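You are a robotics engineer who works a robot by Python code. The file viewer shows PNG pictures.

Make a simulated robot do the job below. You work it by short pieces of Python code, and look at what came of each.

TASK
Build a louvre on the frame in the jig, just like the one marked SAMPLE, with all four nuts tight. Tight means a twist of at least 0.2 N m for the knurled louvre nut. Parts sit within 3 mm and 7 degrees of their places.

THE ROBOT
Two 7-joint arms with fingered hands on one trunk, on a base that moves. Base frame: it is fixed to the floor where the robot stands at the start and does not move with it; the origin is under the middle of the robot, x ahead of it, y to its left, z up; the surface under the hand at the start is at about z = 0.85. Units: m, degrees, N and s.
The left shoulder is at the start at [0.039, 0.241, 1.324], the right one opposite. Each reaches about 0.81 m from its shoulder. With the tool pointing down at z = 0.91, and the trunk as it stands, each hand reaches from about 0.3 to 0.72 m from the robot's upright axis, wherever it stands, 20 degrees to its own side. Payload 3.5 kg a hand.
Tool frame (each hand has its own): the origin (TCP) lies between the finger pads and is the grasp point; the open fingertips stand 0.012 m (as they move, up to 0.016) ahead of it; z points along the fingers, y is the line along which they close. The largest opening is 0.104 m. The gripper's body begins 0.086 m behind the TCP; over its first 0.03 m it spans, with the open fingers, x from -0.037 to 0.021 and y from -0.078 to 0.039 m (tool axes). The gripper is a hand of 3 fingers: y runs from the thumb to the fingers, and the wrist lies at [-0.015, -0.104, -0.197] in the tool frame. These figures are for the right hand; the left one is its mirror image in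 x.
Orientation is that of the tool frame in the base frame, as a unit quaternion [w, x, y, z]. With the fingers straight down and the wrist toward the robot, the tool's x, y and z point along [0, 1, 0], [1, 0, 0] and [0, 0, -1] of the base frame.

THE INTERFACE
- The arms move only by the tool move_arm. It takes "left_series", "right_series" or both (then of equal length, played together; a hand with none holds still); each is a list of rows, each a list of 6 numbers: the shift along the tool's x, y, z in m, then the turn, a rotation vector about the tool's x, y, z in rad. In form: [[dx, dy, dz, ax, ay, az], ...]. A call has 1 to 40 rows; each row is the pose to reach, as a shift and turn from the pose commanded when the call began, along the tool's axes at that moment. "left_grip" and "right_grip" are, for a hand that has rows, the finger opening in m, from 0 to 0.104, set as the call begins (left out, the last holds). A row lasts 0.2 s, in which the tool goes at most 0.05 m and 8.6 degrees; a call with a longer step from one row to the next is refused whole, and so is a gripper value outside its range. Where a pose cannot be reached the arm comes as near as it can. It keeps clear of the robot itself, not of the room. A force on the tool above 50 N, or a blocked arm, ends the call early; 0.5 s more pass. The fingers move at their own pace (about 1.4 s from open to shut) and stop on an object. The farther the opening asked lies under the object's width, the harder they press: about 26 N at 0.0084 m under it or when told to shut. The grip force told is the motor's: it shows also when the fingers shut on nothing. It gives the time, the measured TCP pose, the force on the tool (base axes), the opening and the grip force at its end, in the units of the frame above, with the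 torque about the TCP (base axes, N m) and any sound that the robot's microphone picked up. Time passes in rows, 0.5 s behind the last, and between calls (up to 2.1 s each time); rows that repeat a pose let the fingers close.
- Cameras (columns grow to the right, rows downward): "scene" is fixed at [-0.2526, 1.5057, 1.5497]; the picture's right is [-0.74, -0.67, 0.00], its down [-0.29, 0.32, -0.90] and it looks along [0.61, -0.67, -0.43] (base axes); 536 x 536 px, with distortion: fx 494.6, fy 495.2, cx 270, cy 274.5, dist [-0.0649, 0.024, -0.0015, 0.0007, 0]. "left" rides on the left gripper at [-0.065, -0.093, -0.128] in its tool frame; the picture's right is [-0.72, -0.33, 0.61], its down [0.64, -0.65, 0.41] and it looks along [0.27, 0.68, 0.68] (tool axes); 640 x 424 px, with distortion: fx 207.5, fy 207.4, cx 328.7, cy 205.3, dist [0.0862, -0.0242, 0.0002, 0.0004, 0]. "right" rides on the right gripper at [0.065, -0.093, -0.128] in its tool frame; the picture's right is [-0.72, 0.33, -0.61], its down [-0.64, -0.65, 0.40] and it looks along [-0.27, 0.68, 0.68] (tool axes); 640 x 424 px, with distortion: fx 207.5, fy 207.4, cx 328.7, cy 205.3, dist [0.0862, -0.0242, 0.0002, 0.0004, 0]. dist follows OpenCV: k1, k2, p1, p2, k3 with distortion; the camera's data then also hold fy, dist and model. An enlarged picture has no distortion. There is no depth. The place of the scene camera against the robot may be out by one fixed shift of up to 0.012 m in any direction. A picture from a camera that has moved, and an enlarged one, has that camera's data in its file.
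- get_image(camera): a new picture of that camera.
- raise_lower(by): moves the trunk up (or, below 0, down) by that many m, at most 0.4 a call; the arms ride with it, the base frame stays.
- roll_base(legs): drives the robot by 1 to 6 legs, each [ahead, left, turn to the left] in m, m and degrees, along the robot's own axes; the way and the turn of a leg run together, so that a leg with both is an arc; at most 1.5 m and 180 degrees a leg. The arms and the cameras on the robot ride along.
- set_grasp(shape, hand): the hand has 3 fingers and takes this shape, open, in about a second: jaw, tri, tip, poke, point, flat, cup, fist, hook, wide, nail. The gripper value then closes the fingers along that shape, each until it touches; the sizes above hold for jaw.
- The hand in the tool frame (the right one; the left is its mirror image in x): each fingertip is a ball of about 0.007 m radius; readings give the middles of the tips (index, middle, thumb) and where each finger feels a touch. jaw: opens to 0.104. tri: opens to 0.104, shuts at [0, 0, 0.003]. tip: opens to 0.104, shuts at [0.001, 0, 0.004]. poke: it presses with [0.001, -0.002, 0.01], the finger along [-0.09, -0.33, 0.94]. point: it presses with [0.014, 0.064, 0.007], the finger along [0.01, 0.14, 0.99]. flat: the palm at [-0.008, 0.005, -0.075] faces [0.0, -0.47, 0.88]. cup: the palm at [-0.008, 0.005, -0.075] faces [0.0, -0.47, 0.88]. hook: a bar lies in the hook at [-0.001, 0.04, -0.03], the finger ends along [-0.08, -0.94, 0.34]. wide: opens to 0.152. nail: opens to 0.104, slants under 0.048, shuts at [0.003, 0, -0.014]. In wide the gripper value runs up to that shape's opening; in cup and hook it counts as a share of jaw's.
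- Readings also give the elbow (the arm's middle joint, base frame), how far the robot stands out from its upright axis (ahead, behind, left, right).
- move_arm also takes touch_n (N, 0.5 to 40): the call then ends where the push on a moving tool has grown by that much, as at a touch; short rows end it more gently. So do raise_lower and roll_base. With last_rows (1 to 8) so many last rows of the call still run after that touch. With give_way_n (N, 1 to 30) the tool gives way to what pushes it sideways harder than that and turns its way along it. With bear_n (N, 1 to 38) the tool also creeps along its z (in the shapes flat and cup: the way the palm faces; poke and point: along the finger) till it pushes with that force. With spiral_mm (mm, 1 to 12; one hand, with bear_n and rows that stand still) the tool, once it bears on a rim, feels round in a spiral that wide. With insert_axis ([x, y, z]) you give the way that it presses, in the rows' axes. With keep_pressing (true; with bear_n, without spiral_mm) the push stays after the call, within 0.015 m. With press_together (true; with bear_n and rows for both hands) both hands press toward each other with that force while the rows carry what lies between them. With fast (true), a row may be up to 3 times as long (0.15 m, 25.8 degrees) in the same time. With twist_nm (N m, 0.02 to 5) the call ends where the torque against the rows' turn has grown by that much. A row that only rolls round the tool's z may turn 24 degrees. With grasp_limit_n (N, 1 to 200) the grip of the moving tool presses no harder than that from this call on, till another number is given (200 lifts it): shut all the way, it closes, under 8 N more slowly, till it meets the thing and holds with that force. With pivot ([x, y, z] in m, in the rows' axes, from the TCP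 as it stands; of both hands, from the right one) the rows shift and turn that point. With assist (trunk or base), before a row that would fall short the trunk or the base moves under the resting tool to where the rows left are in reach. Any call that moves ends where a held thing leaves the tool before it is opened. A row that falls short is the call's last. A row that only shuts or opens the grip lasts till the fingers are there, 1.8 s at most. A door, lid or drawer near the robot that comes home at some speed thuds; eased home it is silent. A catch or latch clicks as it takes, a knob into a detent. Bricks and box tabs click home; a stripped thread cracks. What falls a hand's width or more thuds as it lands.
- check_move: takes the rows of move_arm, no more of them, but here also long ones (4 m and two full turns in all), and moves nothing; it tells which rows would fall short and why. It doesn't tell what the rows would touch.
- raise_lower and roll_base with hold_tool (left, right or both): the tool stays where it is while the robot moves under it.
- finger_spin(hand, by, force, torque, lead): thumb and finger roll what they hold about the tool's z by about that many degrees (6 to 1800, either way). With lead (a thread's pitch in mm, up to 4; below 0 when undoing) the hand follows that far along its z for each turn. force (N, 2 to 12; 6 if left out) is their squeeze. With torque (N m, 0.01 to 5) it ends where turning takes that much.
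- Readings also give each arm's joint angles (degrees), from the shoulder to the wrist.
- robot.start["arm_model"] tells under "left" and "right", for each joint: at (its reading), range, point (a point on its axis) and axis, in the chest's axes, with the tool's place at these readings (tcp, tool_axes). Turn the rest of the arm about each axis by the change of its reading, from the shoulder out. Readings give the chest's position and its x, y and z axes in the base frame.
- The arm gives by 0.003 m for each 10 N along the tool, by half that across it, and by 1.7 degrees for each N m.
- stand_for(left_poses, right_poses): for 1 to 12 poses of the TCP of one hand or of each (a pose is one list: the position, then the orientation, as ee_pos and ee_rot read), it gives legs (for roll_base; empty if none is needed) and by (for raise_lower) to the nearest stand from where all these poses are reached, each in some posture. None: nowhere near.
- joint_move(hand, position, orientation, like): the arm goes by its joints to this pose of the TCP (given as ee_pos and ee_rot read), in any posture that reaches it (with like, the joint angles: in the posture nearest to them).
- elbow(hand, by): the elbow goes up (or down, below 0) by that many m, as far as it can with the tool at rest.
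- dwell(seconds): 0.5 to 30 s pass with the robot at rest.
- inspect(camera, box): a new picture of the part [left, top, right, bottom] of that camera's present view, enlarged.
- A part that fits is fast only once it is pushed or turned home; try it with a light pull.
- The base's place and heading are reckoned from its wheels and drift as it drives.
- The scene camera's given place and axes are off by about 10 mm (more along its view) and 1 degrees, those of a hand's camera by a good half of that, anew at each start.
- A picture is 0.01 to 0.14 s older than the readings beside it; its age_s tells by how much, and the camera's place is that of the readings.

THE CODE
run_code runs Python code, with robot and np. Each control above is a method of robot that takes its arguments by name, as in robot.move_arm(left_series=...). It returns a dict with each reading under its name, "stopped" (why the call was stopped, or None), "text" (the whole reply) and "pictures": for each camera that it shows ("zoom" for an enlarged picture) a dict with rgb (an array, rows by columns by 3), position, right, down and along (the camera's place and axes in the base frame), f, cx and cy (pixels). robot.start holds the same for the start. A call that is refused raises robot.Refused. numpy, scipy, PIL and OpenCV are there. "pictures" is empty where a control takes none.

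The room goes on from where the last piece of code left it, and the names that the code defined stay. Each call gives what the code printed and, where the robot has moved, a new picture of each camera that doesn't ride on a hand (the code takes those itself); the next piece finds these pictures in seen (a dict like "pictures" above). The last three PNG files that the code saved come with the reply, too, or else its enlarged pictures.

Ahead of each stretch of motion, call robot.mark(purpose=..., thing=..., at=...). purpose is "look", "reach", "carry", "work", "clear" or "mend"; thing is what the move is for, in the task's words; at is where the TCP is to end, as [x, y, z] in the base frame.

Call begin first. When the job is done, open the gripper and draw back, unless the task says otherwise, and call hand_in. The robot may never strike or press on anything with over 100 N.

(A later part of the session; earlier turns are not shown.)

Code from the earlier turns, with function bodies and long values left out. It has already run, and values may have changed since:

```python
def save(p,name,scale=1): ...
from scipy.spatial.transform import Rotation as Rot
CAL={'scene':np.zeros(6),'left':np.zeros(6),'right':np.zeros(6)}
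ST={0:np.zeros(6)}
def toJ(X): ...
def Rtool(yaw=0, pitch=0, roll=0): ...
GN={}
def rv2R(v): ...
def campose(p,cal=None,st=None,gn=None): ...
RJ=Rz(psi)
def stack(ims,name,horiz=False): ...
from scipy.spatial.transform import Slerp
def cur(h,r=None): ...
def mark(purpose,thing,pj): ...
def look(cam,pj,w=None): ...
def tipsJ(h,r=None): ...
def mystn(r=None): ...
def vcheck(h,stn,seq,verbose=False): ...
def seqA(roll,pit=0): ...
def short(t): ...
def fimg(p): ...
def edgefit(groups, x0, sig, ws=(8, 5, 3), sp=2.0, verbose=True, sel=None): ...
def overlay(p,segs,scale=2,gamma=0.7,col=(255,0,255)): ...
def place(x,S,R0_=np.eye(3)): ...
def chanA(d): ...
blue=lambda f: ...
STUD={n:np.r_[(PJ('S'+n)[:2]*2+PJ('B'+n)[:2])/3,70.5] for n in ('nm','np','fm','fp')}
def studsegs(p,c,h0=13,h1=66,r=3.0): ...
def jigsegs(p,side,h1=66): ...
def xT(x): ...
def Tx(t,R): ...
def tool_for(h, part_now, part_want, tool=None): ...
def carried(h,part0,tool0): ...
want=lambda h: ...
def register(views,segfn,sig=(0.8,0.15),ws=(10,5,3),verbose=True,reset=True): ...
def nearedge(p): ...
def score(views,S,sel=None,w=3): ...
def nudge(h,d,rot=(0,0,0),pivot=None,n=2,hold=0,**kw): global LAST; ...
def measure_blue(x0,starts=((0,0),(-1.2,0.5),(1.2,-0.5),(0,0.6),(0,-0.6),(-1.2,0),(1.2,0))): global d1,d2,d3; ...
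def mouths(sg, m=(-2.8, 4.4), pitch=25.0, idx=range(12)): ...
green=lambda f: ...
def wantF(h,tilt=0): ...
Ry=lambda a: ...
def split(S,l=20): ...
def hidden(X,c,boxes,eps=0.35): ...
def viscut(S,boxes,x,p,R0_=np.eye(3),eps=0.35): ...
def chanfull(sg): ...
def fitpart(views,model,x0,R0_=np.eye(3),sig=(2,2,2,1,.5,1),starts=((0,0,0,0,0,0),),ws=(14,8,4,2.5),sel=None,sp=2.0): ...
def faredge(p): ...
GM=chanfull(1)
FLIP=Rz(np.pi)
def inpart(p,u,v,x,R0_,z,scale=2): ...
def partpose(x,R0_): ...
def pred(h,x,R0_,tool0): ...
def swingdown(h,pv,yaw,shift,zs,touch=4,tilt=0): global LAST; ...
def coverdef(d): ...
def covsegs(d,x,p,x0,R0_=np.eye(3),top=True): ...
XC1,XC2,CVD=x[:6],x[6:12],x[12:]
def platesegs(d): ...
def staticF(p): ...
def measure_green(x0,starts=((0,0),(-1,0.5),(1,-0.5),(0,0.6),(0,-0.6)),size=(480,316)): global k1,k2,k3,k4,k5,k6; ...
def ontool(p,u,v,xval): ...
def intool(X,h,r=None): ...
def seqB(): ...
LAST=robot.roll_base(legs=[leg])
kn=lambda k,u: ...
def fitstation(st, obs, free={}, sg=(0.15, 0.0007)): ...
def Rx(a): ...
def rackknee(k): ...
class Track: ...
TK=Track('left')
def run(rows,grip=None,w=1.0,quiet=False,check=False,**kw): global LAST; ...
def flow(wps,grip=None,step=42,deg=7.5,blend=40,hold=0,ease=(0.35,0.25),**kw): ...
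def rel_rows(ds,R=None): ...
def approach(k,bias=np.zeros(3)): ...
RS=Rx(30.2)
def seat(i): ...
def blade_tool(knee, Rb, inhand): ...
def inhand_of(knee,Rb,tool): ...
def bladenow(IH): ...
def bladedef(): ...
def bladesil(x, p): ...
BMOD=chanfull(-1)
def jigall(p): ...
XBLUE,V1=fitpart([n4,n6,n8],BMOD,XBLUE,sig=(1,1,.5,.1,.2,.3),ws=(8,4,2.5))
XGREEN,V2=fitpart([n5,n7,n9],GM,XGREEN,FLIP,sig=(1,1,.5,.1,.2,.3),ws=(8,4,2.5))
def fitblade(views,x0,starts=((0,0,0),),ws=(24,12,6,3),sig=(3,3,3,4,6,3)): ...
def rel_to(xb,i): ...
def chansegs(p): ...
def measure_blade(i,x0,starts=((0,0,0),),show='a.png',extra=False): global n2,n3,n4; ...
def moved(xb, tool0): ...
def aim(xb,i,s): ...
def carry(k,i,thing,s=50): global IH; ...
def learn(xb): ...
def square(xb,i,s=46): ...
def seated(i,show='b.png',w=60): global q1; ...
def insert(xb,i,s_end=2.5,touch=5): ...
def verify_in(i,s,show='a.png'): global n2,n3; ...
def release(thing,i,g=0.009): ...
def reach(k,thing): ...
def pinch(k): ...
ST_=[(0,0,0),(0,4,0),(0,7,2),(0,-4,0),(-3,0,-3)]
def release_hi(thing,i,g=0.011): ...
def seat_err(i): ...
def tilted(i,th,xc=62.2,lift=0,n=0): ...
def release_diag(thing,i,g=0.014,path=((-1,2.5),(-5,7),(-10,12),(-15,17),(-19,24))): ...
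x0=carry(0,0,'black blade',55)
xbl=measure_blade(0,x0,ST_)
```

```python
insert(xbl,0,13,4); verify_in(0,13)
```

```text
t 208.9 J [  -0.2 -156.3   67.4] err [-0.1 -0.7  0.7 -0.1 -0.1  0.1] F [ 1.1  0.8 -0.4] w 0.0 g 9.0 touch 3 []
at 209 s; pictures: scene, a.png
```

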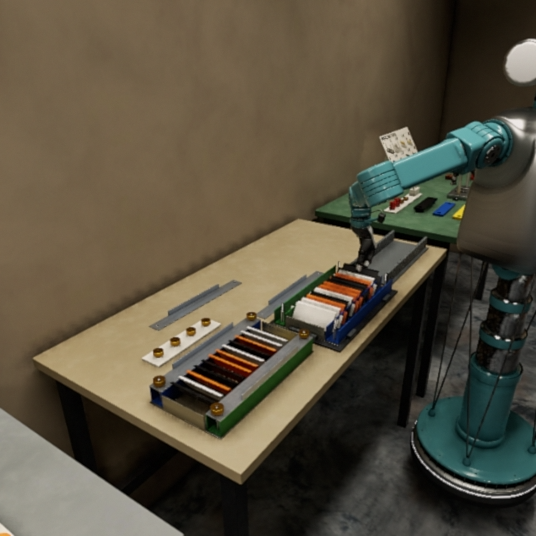

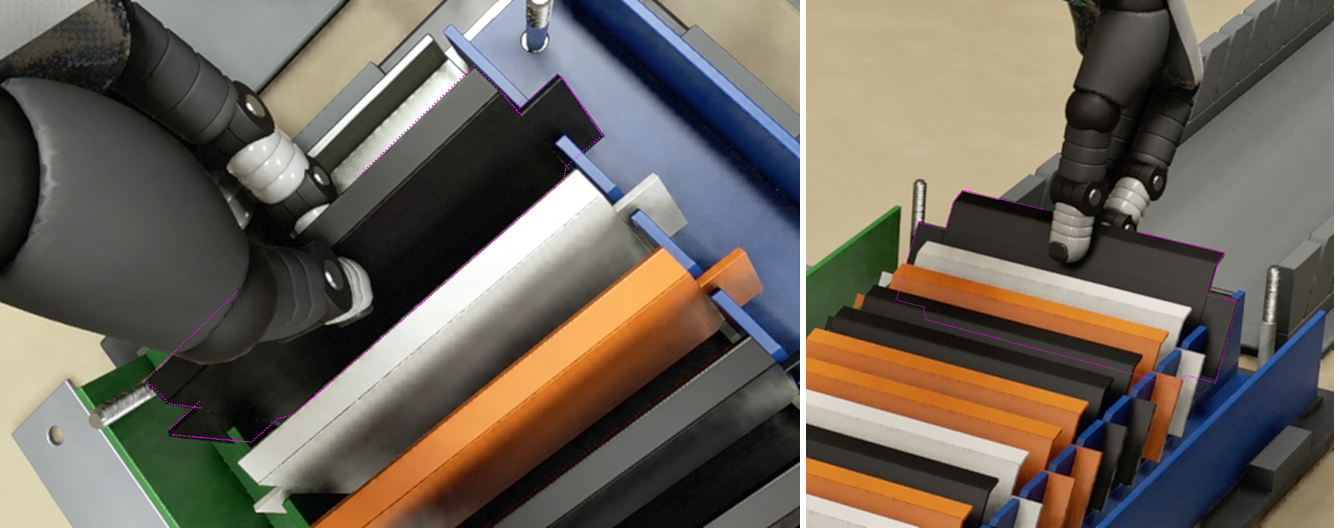

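```python
release_diag('black blade',0,0.013,((-1,2),(-4.5,6.5),(-9,13),(-13,24))); _=seated(0)
q=look('scene',[0,0,40],135); save(q,'a.png',2); q=look('scene',[43,417,40],185); save(q,'c.png',2)
print(CVD,XC1,XC2)
```

```text
t 210.2 J [   0.6 -178.2   82.2] err [ 0.6  0.9  1.3 -0.1 -0.2  0.1] F [0.2 0.1 0.3] w 0.0143 g 0.1 touch 0 []
 touch None
[ 18.9506 182.2675   1.7496 110.0141   2.1822  15.8884] [158.251  -17.3488   0.0168  -0.0128  -0.003   -0.0364] [359.4573 195.3452  -0.0141  -0.0022  -0.0027  -1.9756]
at 210 s; pictures: scene, b.png, a.png, c.png
```

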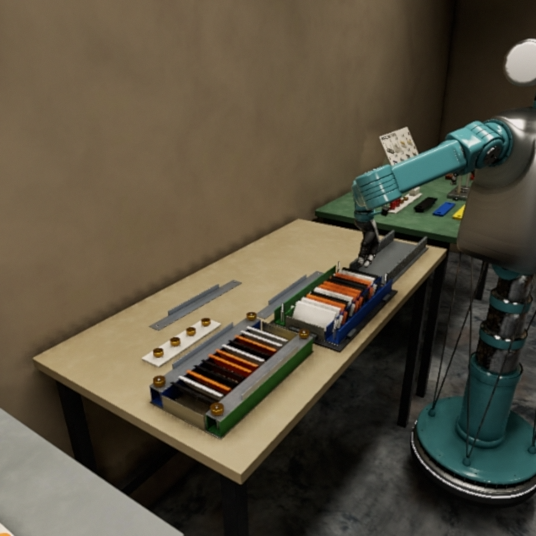

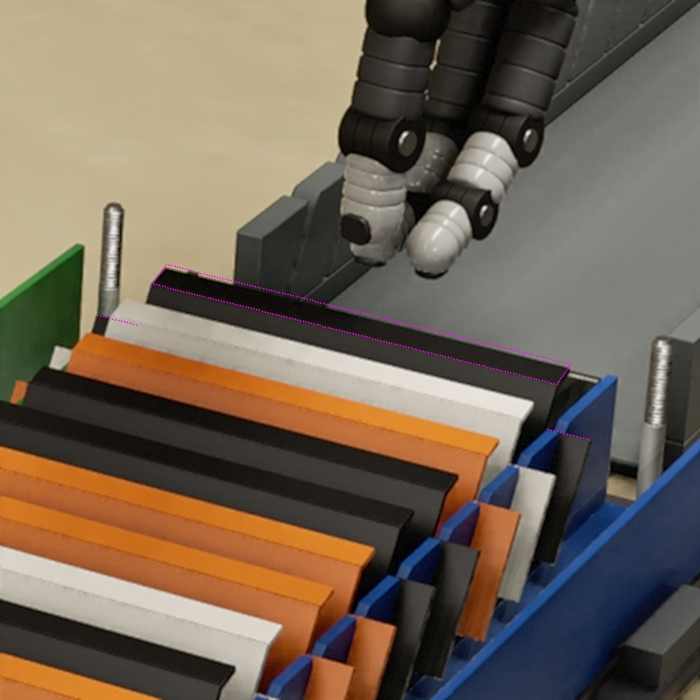

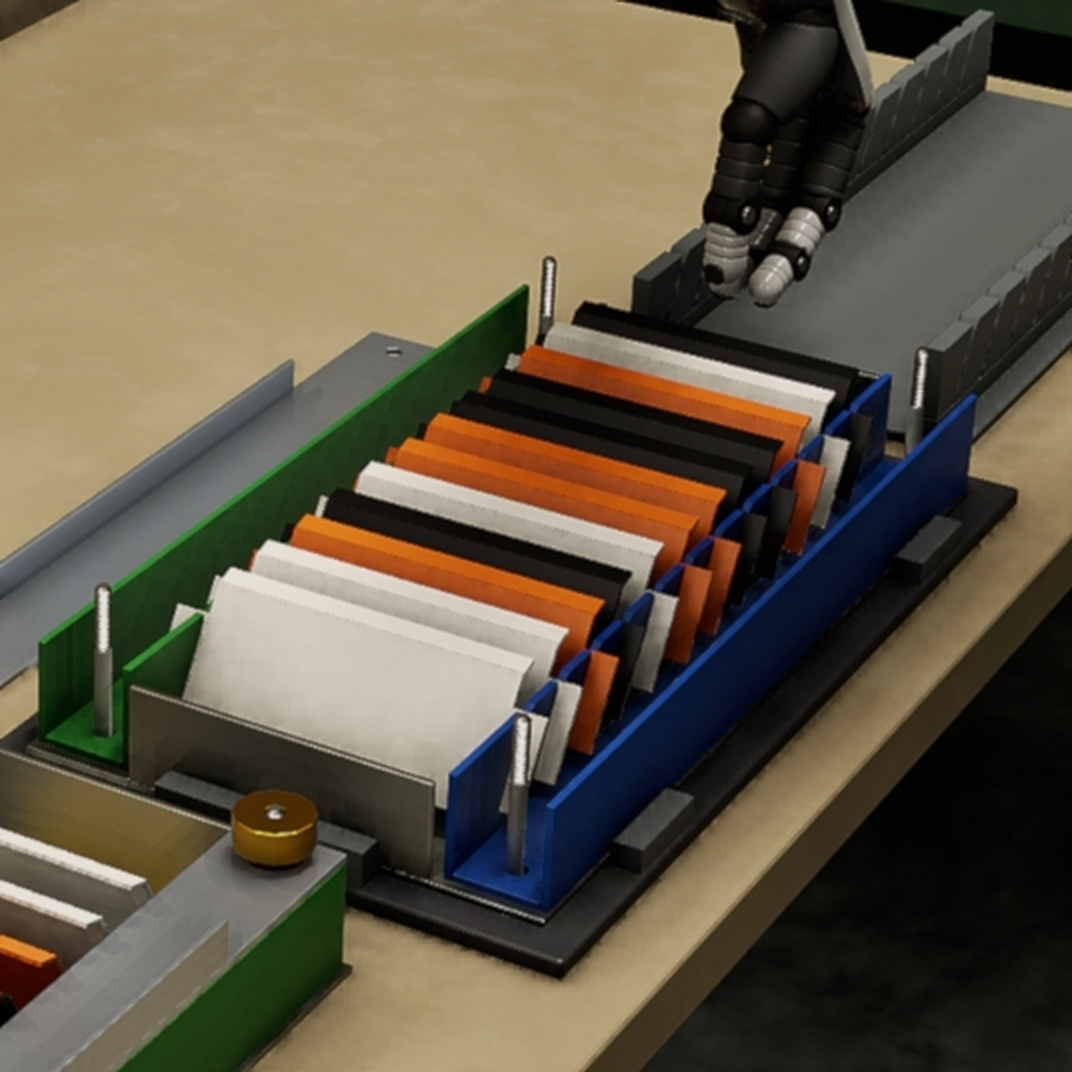

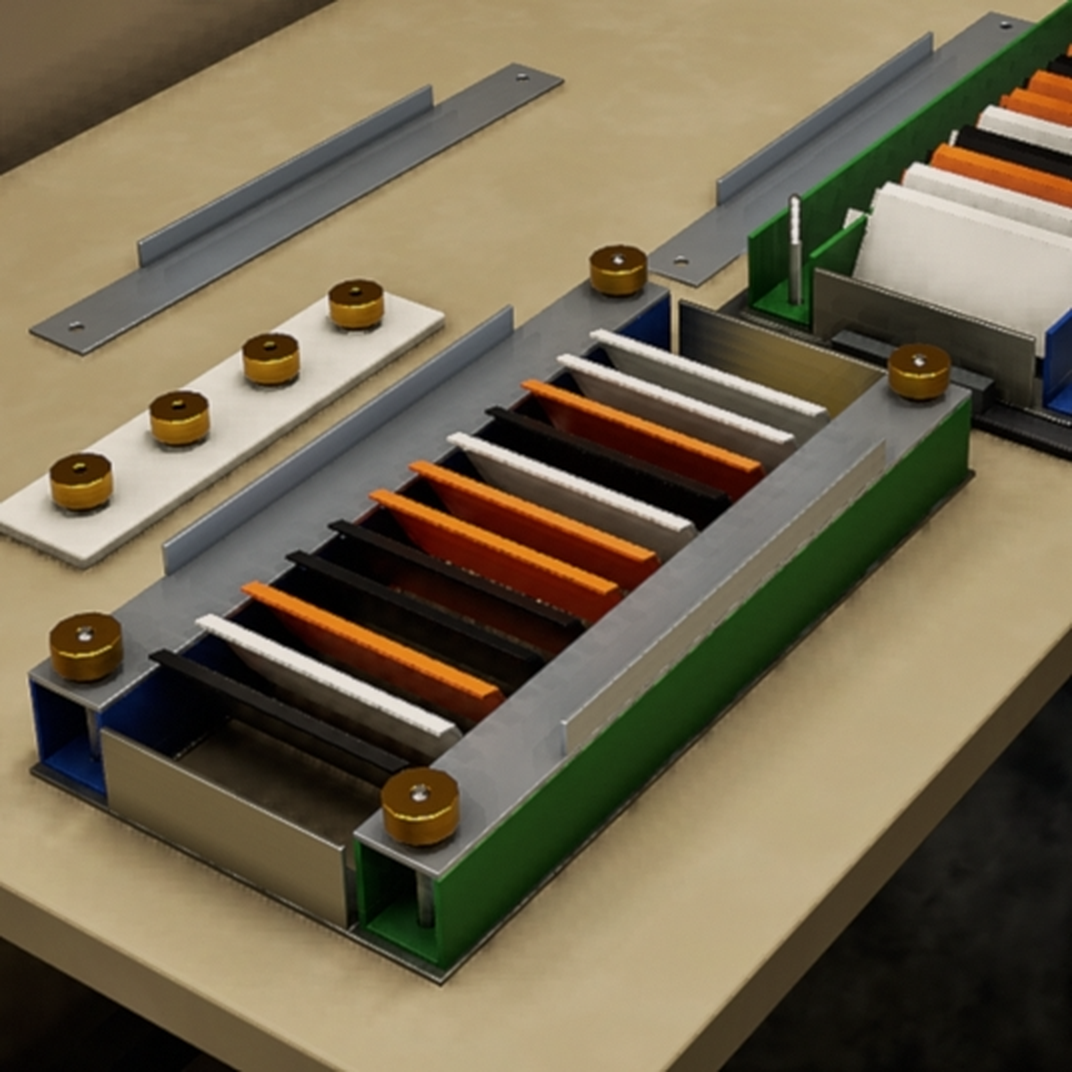

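```python
print(mystn(), LAST['left_joint angles'], LAST['trunk travel left (down, up)'], LAST['chest position'])
print([ (j['range']) for j in robot.start['arm_model']['left']['joints']] if isinstance(robot.start['arm_model']['left'],dict) and 'joints' in robot.start['arm_model']['left'] else robot.start['arm_model']['left'])
Wc,Lc,Tc,FLc,FTc,FHc=CVD
g1=place(XC1,[[Wc-FTc/2,0,13.3]])[0]; print(g1)
for pit,rol in ((0,0),(0,-10),(0,10),(10,0),(-10,0)):
    R=Rtool(0,pit,rol)
    seq=[(np.array([60,-120,130.]),Rtool(-45,15,0)),(g1+[0,0,60],R),(g1,R),(g1+[0,0,90],R),(np.array([97,0,100.]),R),(np.array([97,0,63.]),R)]
    print(pit,rol,short(vcheck('left',mystn(),seq)))
```

```text
(np.float64(-419.2711289515565), np.float64(-405.7847974923149), np.float64(-24.62441047870726)) [25.4, 75.0, -48.6, 118.4, 69.1, -72.6, -29.2] [-0.416, 0.338] [0.1527, -0.0121, 1.3221]
{'at': [10.27, 53.59, 11.24, 143.81, 53.18, -102.12, 36.49], 'range': [[-66.0, 170.0], [-23.0, 147.0], [-147.0, 147.0], [2.0, 144.0], [-164.0, 164.0], [-115.0, 115.0], [-172.0, 172.0]], 'point': [[0.02, 0.1735, 0.0], [0.02, 0.2405, 0.0], [0.0296, 0.3133, -0.0528], [0.0788, 0.4866, -0.1667], [0.1441, 0.4511, -0.1097], [0.2326, 0.3411, 0.0164], [0.2679, 0.341, -0.0258]], 'axis': [[0.0, -1.0, 0.0], [0.984, 0.0, 0.1782], [-0.1058, -0.8048, 0.5841], [0.3324, -0.5822, -0.7419], [-0.4679, 0.5812, -0.6658], [-0.4563, -0.804, -0.3812], [-0.6418, 0.0006, 0.7669]], 'slides': [False, False, False, False, False, False, False], 'tcp': [0.347, 0.3258, -0.1753], 'tool_axes': [[0.0004, 1.0, -0.0005], [0.9987, -0.0003, 0.051], [0.051, -0.0005, -0.9987]]}
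[176.1098 -17.3572  13.3178]
0 0 ok
0 -10 ok
0 10 ok
10 0 ok
-10 0 ok
at 210 s; pictures: scene
```

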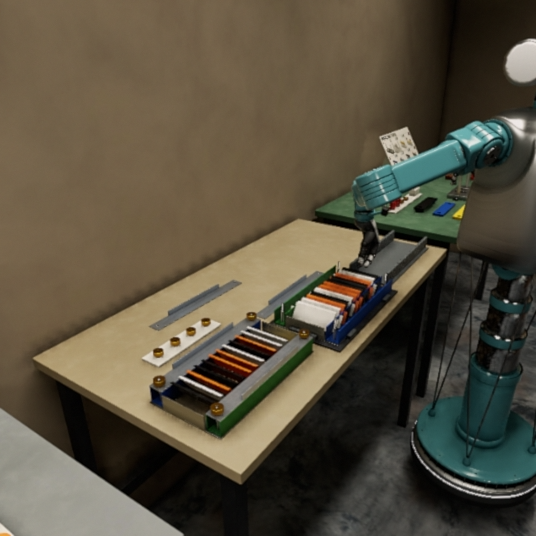

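```python
RC=Rtool(0,0,0); p,R=TK.now()
mark('reach','cover',g1)
sl=Slerp([0,1],Rot.from_matrix([R,RC]))
flow([(p+[4,0,42],sl(0.12).as_matrix(),25),(np.array([165,-25,115.]),sl(0.93).as_matrix(),50),(g1+[0,0,45],RC,15),(g1+[0,0,5],RC)],0.020,ease=(0.3,0.12))
print(np.round(tipsJ('left'),1))
n2=look('left',g1+[-30,0,0],420); n3=look('scene',g1+[-10,0,10],110)
def cover_model():
    S,B=coverdef(CVD); a=np.linspace(0,2*np.pi,11); H=[]
    for s in (1,-1):
        C=np.c_[1.0+4*np.cos(a),s*168+4*np.sin(a),np.full(11,CVD[2])]; H+=[[C[i],C[i+1]] for i in range(10)]
    return np.concatenate([S,np.array(H)]),B
CM=cover_model()
stack([overlay(n2,np.concatenate([place(XC1,viscut(*CM,XC1,n2)),chansegs(n2)])).resize((1000,662)),overlay(n3,place(XC1,viscut(*CM,XC1,n3))).resize((662,662))],'a.png',True)
```

```text
t 214.1 J [176.9 -16.6  17.6] err [ 0.6  0.7 -0.6  0.1 -0.2 -0.3] F [ 0.3 -0.1  0. ] w 0.0185 g 0.0 touch 0 []
[[193.  -21.9  14. ]
 [194.2  -5.7  13.3]
 [159.4 -16.3  14.7]]
at 214 s; pictures: scene, a.png
```

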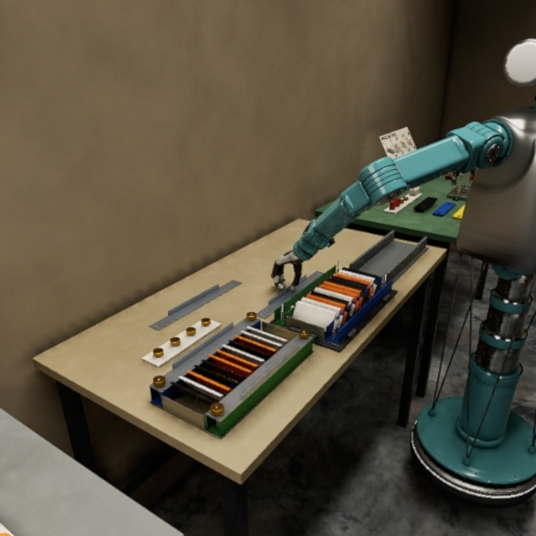

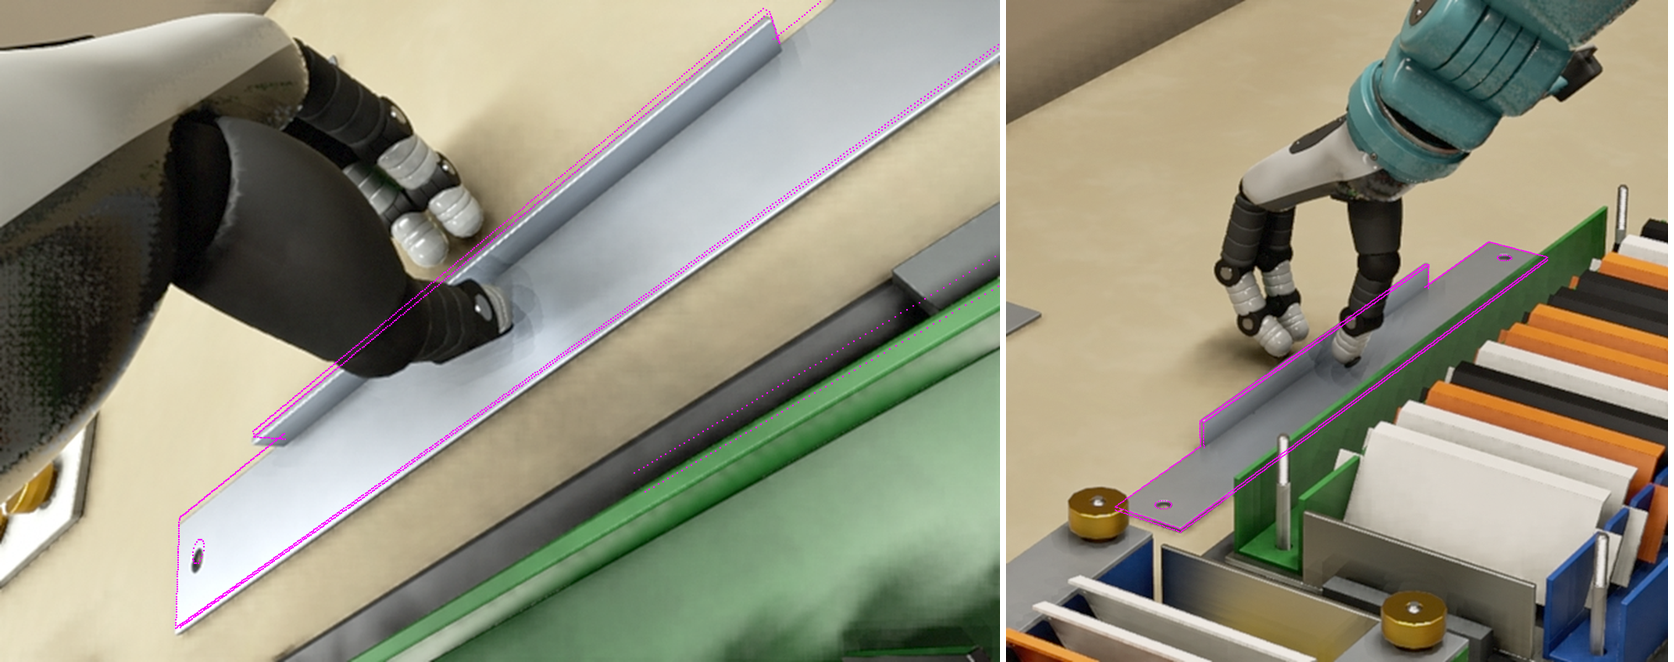

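```python
za=look('left',place(XC1,[[0,140,2]])[0],150); zb=look('left',place(XC1,[[0,-140,2]])[0],260)
CM0=coverdef(CVD)
sf=lambda p: place(XC1,viscut(*CM0,XC1,p))
xr=register([n2,za,zb],sf,sig=(1.5,0.2),ws=(14,8,4,2.5))
R_,o_=campose(n2); oj=toJ(o_)*1000; tp=cur('left')[0]
print('true TCP about',np.round(tp-(xr[:3]+np.cross(np.radians(xr[3:]),tp-oj)),1))
h1=look('left',place(XC1,[[1,168,2]])[0],107); h2=look('left',place(XC1,[[1,-168,2]])[0],107); h3=look('scene',place(XC1,[[1,168,2]])[0],22); h4=look('scene',place(XC1,[[1,-168,2]])[0],22)
ims=[overlay(q,place(XC1,viscut(*CM,XC1,q))) for q in (h1,h2,h3,h4)]
stack([stack([ims[0].resize((800,530)),ims[1].resize((800,530))],None,True),stack([ims[2].resize((600,600)),ims[3].resize((600,600))],None,True)],'a.png')
```

```text
n 866 median 0.5 inl 0.66 x [-1.34  0.11 -0.78  0.15  0.17  0.19] sd [0.32 0.19 0.21 0.03 0.13 0.02]
true TCP about [178.9 -17.4  18.5]
at 214 s; pictures: a.png
```

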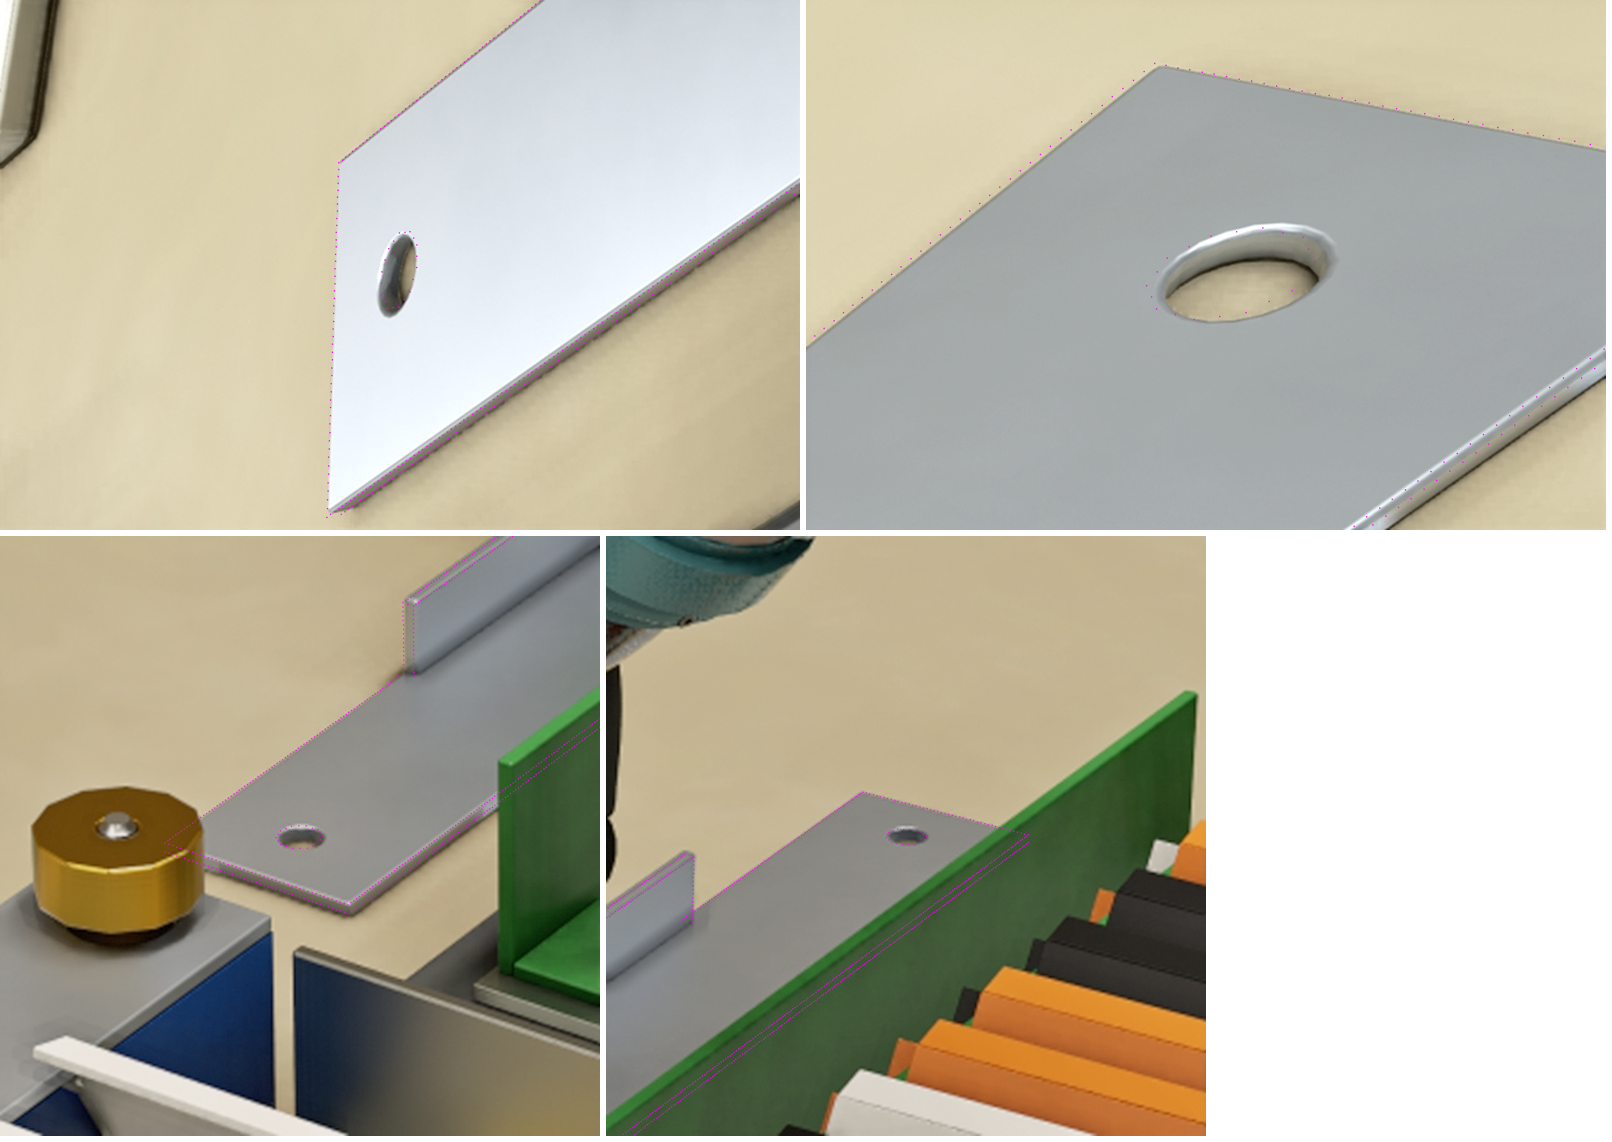

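```python
d=np.array([-2.2,-0.3,-3.6])
run(rel_rows([d*0.7,d,d,d,d],RC),0.0,w=0.5,grasp_limit_n=18)
print(np.round(tipsJ('left'),1),LAST.get('left_touch'))
n2=look('left',g1+[-30,0,0],420); n3=look('scene',g1+[-10,0,10],110); zb=look('left',place(XC1,[[0,-140,2]])[0],260)
xr=register([n2,zb],lambda p:chansegs(p),sig=(1.5,0.2),ws=(14,8,4,2.5))
xc,V=fitpart([n3],CM,XC1,sig=(2,2,1,.5,2,2),starts=[(0,0,0,0,0,0),(0,0,0,0,0,1.5),(0,0,0,0,0,-1.5),(0,0,0,0,0,3),(0,0,0,0,0,-3)])
stack([overlay(n2,np.concatenate([place(xc,viscut(*CM,xc,n2)),chansegs(n2)])).resize((1000,662)),overlay(n3,V[id(n3)]).resize((662,662))],'a.png',True)
```

```text
t 215.6 J [174.3 -16.7  14.2] err [ 0.1  0.9 -0.4  0.2 -0.1 -0.3] F [-0.2 -0.6 -0.3] w 0.0002 g 17.7 touch 3 []
[[180.9 -22.4  10.5]
 [180.4  -5.2   9. ]
 [167.9 -16.4  10.7]] [[-0.0061, 0.0022, 0.0038], [0.0115, 0.0023, 0.0049], [0.0004, -0.0014, 0.0041]]
n 54 median 0.56 inl 0.85 x [-0.28 -0.   -2.76  0.01  0.03 -0.07] sd [0.36 1.5  1.3  0.2  0.2  0.07]
score [246] x [159.81 -18.51   0.87  -0.5    5.24  -0.39]
at 216 s; pictures: scene, a.png
```

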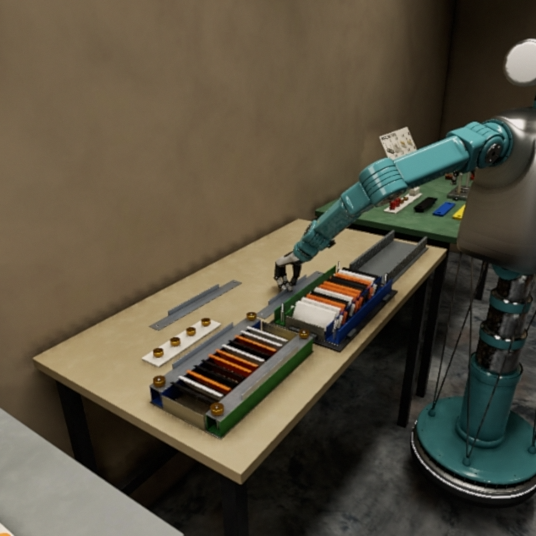

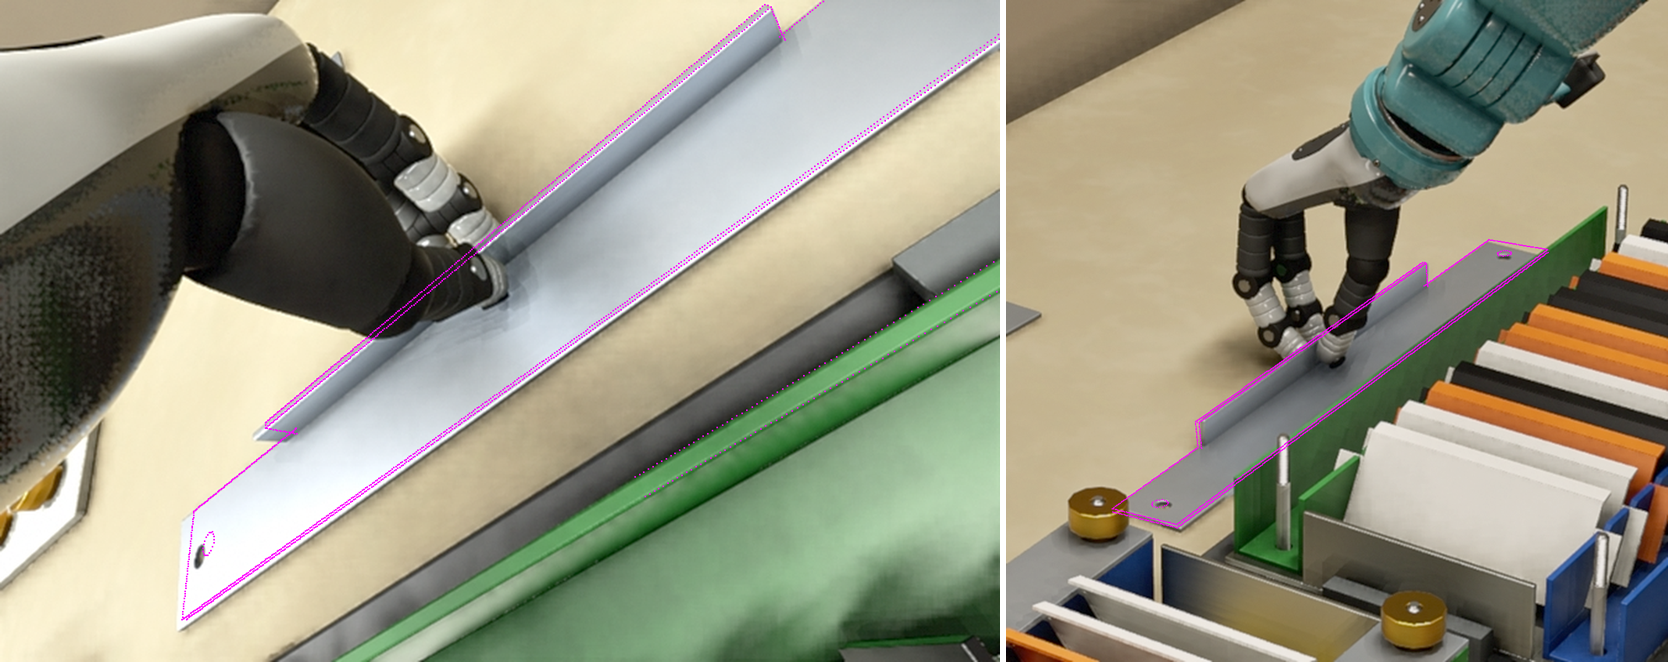

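```python
XT1=np.array([78.98,0.1,49.8,0,0,0.03])
tool0=cur('left'); part0=xT(XC1+[0,0,0,0,0,0])
hv=tool_for('left',part0,xT(XT1+[0,0,84-49.8,0,0,0]),tool=tool0); p,R=TK.now()
mark('carry','cover',tool_for('left',part0,xT(XT1),tool=tool0)[0])
flow([(p+[-6,2,88],R,38),(hv[0]+[0,0,0],hv[1])],step=34,ease=(0.12,0.12))
def meascover(x0,side,R0_=np.eye(3),starts=None,show='a.png',sig=(2,2,2,1.5,3,1.5),ws=(20,10,5,2.5)):
    global VW
    e0=place(x0,[[0,-150,0]],R0_)[0]; e1=place(x0,[[0,150,0]],R0_)[0]
    L=[look('left',x0[:3],600),look('left',e0+[0,0,-10],200),look('left',e1+[0,0,-10],200)]
    Sx=[look('scene',e0+[0,0,-5],50),look('scene',e1+[0,0,-5],55),look('scene',x0[:3],90)]
    VW=L+Sx; return L,Sx
xp=pred('left',XC1,np.eye(3),tool0); L,Sx=meascover(xp,'f')
stack([overlay(L[0],np.concatenate([place(xp,viscut(*CM,xp,L[0])),chansegs(L[0])])).resize((1000,662)),overlay(Sx[2],place(xp,viscut(*CM,xp,Sx[2]))).resize((662,662))],'a.png',True)
stack([stack([overlay(q,np.concatenate([place(xp,viscut(*CM,xp,q)),sum([studsegs(q,STUD[k]) for k in STUD],[])])).resize((800,530)) for q in L[1:]],None,True),stack([overlay(q,place(xp,viscut(*CM,xp,q))).resize((600,600)) for q in Sx[:2]],None,True)],'b.png')
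```

```text
t 217.7 J [94.  -0.9 98.6] err [-0.8 -1.4  0.3 -0.1 -0.1  0. ] F [ 0.   0.2 -1.7] w 0.0002 g 17.8 touch 3 []
at 218 s; pictures: scene, a.png, b.png
```

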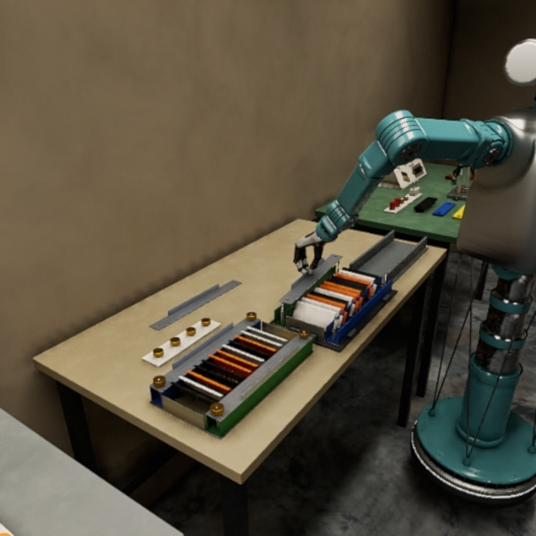

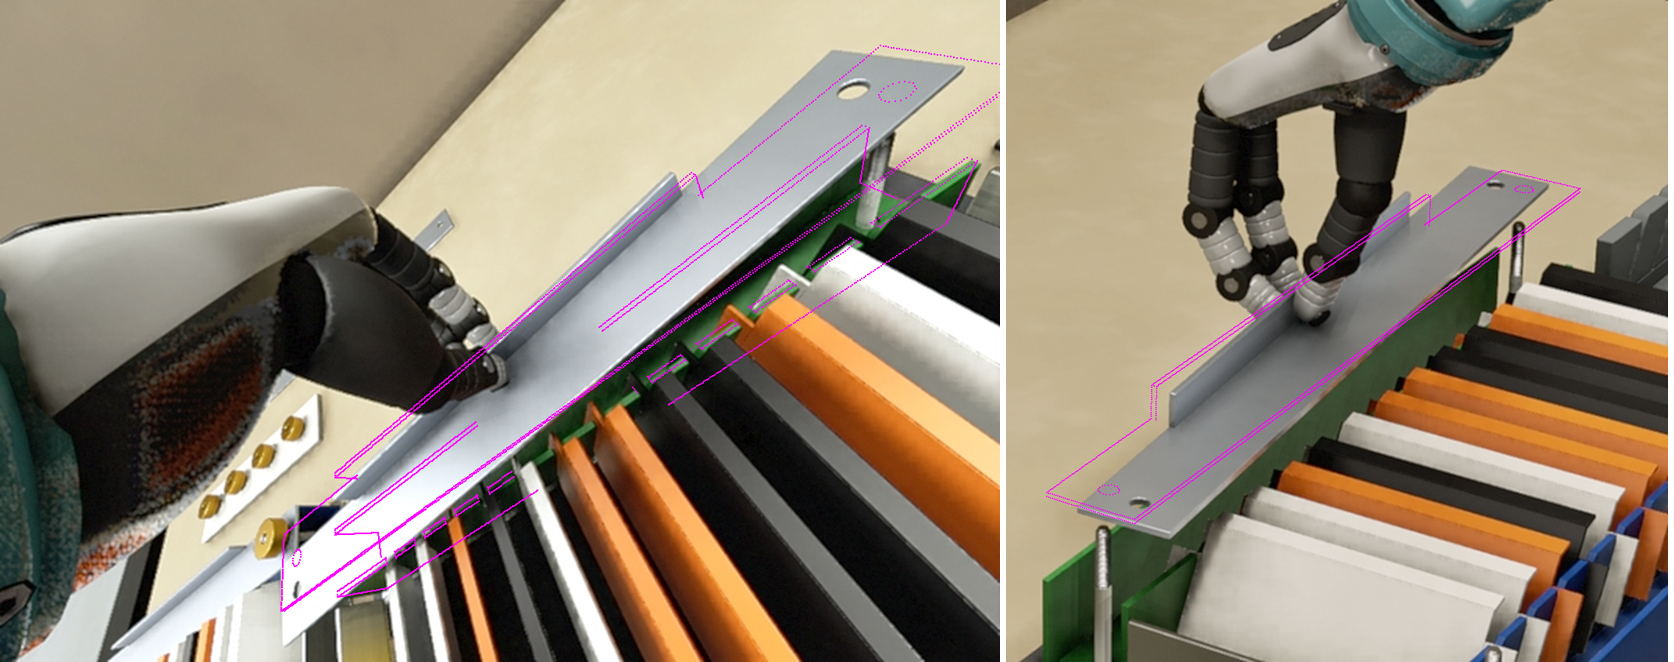

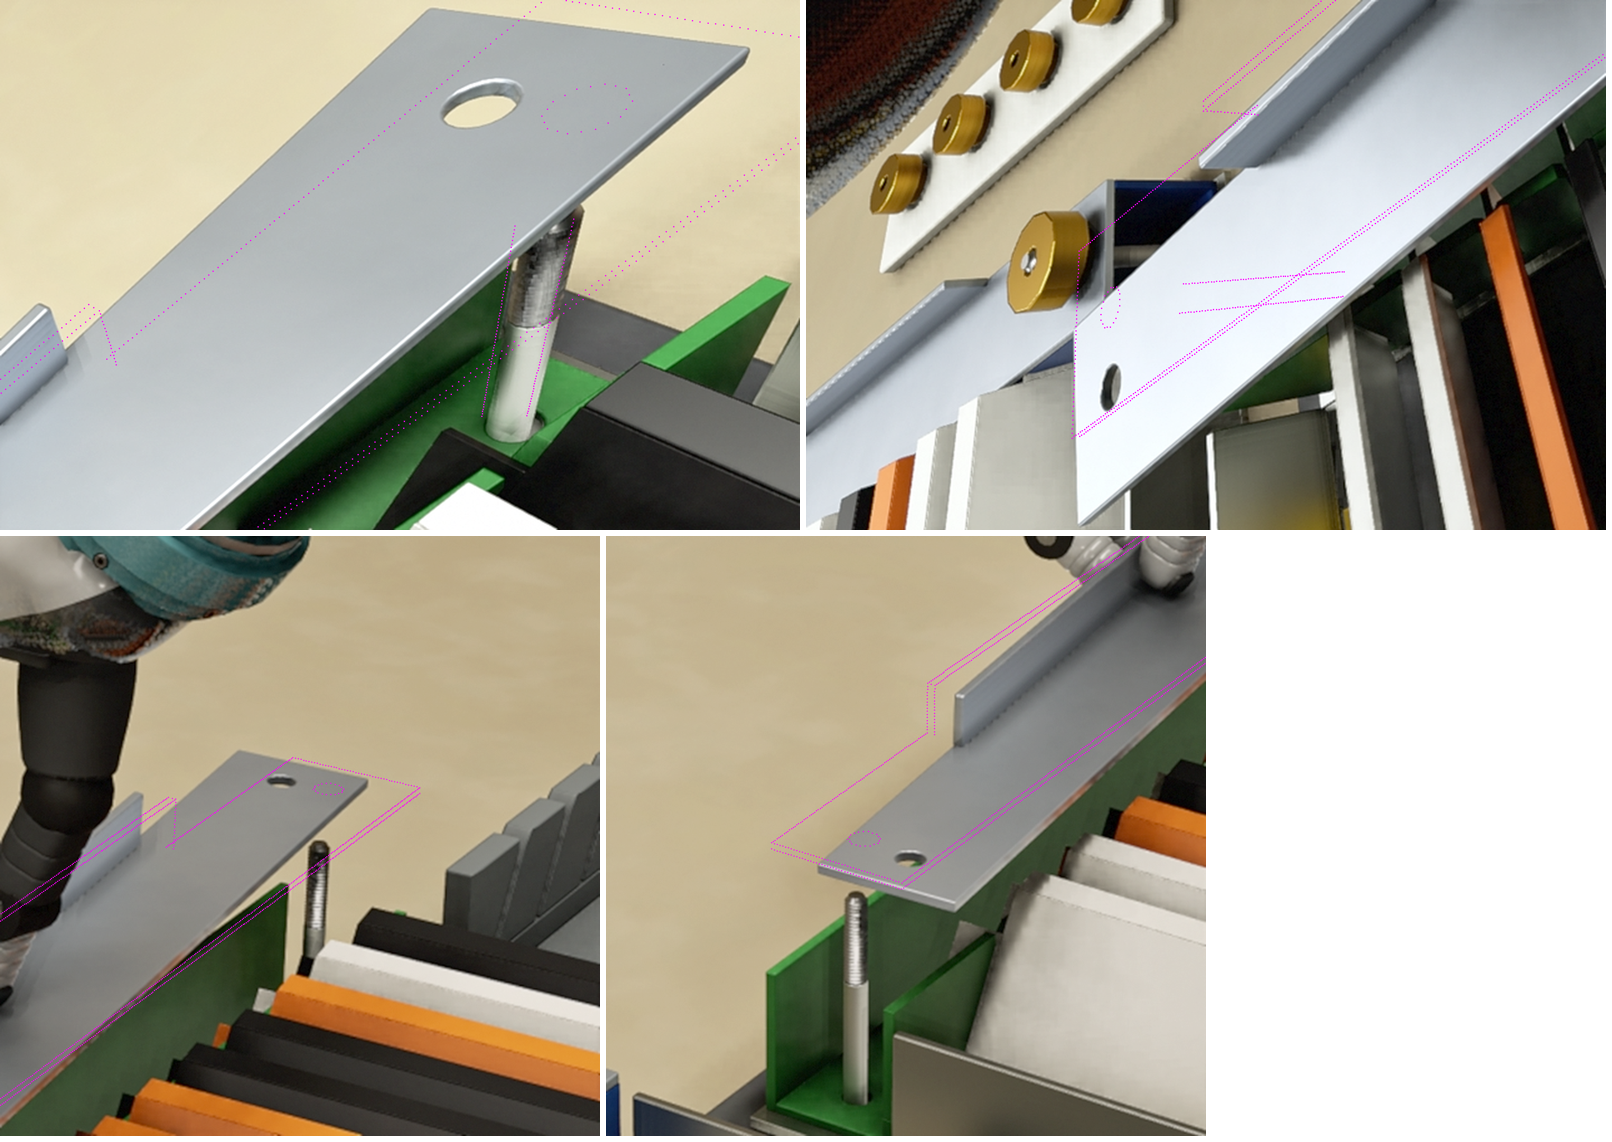

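```python
def chop(S,l=25):
    o=[]
    for a,b in np.array(S,float):
        n=max(1,int(np.ceil(np.linalg.norm(b-a)/l))); o+=[[a+(b-a)*i/n,a+(b-a)*(i+1)/n] for i in range(n)]
    return np.array(o)
def hid_by(S,p,x,boxes,R0_=np.eye(3),eps=-1.5):
    Rm=rv2R(np.radians(x[3:6]))@R0_; c=(toJ(campose(p)[1])*1000-x[:3])@Rm; Sl=(S-x[:3])@Rm
    return hidden(Sl[:,0],c,boxes,eps)|hidden(Sl[:,1],c,boxes,eps)|hidden(Sl.mean(1),c,boxes,eps)
BLB=[([-59,-2,-51],[59,0,0]),([-59,-7,0],[59,0,6]),([-71.7,-2,-46],[71.7,0,-12])]
PLACED=[]   # (pose,R0) of covers already set
def jigvis(p,xc=None,R0_=np.eye(3),blades=True):
    S=[chop(chansegs(p),20),chop(sum([studsegs(p,STUD[k],52 if any(np.sign(q[0][0])==np.sign(STUD[k][0]) for q in PLACED) else 22,67) for k in STUD],[]),9)]
    S=np.concatenate(S); h=np.zeros(len(S),bool)
    for i in range(12): h|=hid_by(S,p,Tx(seat(i),RS),BLB,eps=-0.3)
    h|=hid_by(S,p,XBLUE,BMOD[1],eps=0.6)|hid_by(S,p,XGREEN,GM[1],FLIP,eps=0.6)
    for q,Rq in PLACED: h|=hid_by(S,p,q,CM[1],Rq,eps=0)
    S=S[~h]
    for q,Rq in PLACED: S=np.concatenate([S,chop(place(q,viscut(*CM,q,p,Rq),Rq),30)])
    if xc is not None: S=S[~hid_by(S,p,xc,CM[1],R0_)]
    return S
def jointfit(L,Sx,x0,R0_=np.eye(3),sig=(2,2,2,1.5,3,1.5),csig=(1.2,0.15),ws=(10,5,3,2),apply=True):
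    p0=L[0]; R,o=campose(p0); oj=toJ(o)*1000; k=p0['_k']
    JV={id(p):jigvis(p,x0,R0_) for p in L}; CV={id(p):viscut(*CM,x0,p,R0_) for p in L+Sx}
    cam=lambda x,S:(S-oj)@rv2R(np.radians(x[9:12])).T+oj+x[6:9]
    x=edgefit([(L,lambda x,p:cam(x,JV[id(p)])),(L,lambda x,p:cam(x,place(x[:6],CV[id(p)],R0_))),(Sx,lambda x,p:place(x[:6],CV[id(p)],R0_))],np.r_[x0,np.zeros(6)],list(sig)+[csig[0]]*3+[csig[1]]*3,ws=ws)
    if apply:
        D=RJ@rv2R(np.radians(x[9:12]))@RJ.T; t=RJ@x[6:9]/1000; R2=D.T@R; o2=o-D.T@t
        s=ST[p0['st']]; Q=rv2R(s[:3]); Rn=Q@p0['_R']; on=Q@np.array(p0['position'])+s[3:]
        GN[k]=np.r_[Rot.from_matrix(Rn.T@R2).as_rotvec(),Rn.T@(o2-on)]-CAL[p0['cam']]
    return x[:6]
def holes(x,R0_=np.eye(3)):
    H=place(x,[[1,-168,0],[1,168,0]],R0_); H=H[np.argsort(H[:,1])]; s='f' if x[0]>0 else 'n'
    return np.round([H[0]-np.r_[STUD[s+'m'][:2],70.5],H[1]-np.r_[STUD[s+'p'][:2],70.5]],2).tolist()
def showcov(L,Sx,x,R0_=np.eye(3),name='a.png'):
    ov=lambda q: overlay(q,np.concatenate([place(x,viscut(*CM,x,q,R0_),R0_),jigvis(q,x,R0_)]))
    stack([stack([ov(q).resize((860,570)) for q in L[1:3]],None,True),stack([ov(Sx[0]).resize((570,570)),ov(Sx[1]).resize((570,570)),ov(L[0]).resize((580,384))],None,True)],name)
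st=[(0,0,0,rx,0,rz) for rz in (3.5,4.3,5.1) for rx in (-0.8,0)]
xc,V=fitpart(L+Sx,CM,xp,sig=(2,2,2,1.5,3,1.5),starts=st,ws=(24,12,6,3))
xc=jointfit(L,Sx,xc); print(holes(xc)); showcov(L,Sx,xc)
```

```text
score [381, 99, 79, 89, 163, 281] x [76.55  0.38 83.87 -0.2  -1.64  4.45]
n 2546 median 0.56 inl 0.72 x [77.77  0.   83.76 -0.21 -2.15  4.62 -1.07 -0.49 -0.5   0.19  0.05  0.01] sd [0.07 0.11 0.07 0.01 0.12 0.02 0.22 0.18 0.12 0.03 0.07 0.02]
[[12.22, 0.62, 14.18], [-14.66, -0.64, 12.42]]
at 218 s; pictures: a.png
```

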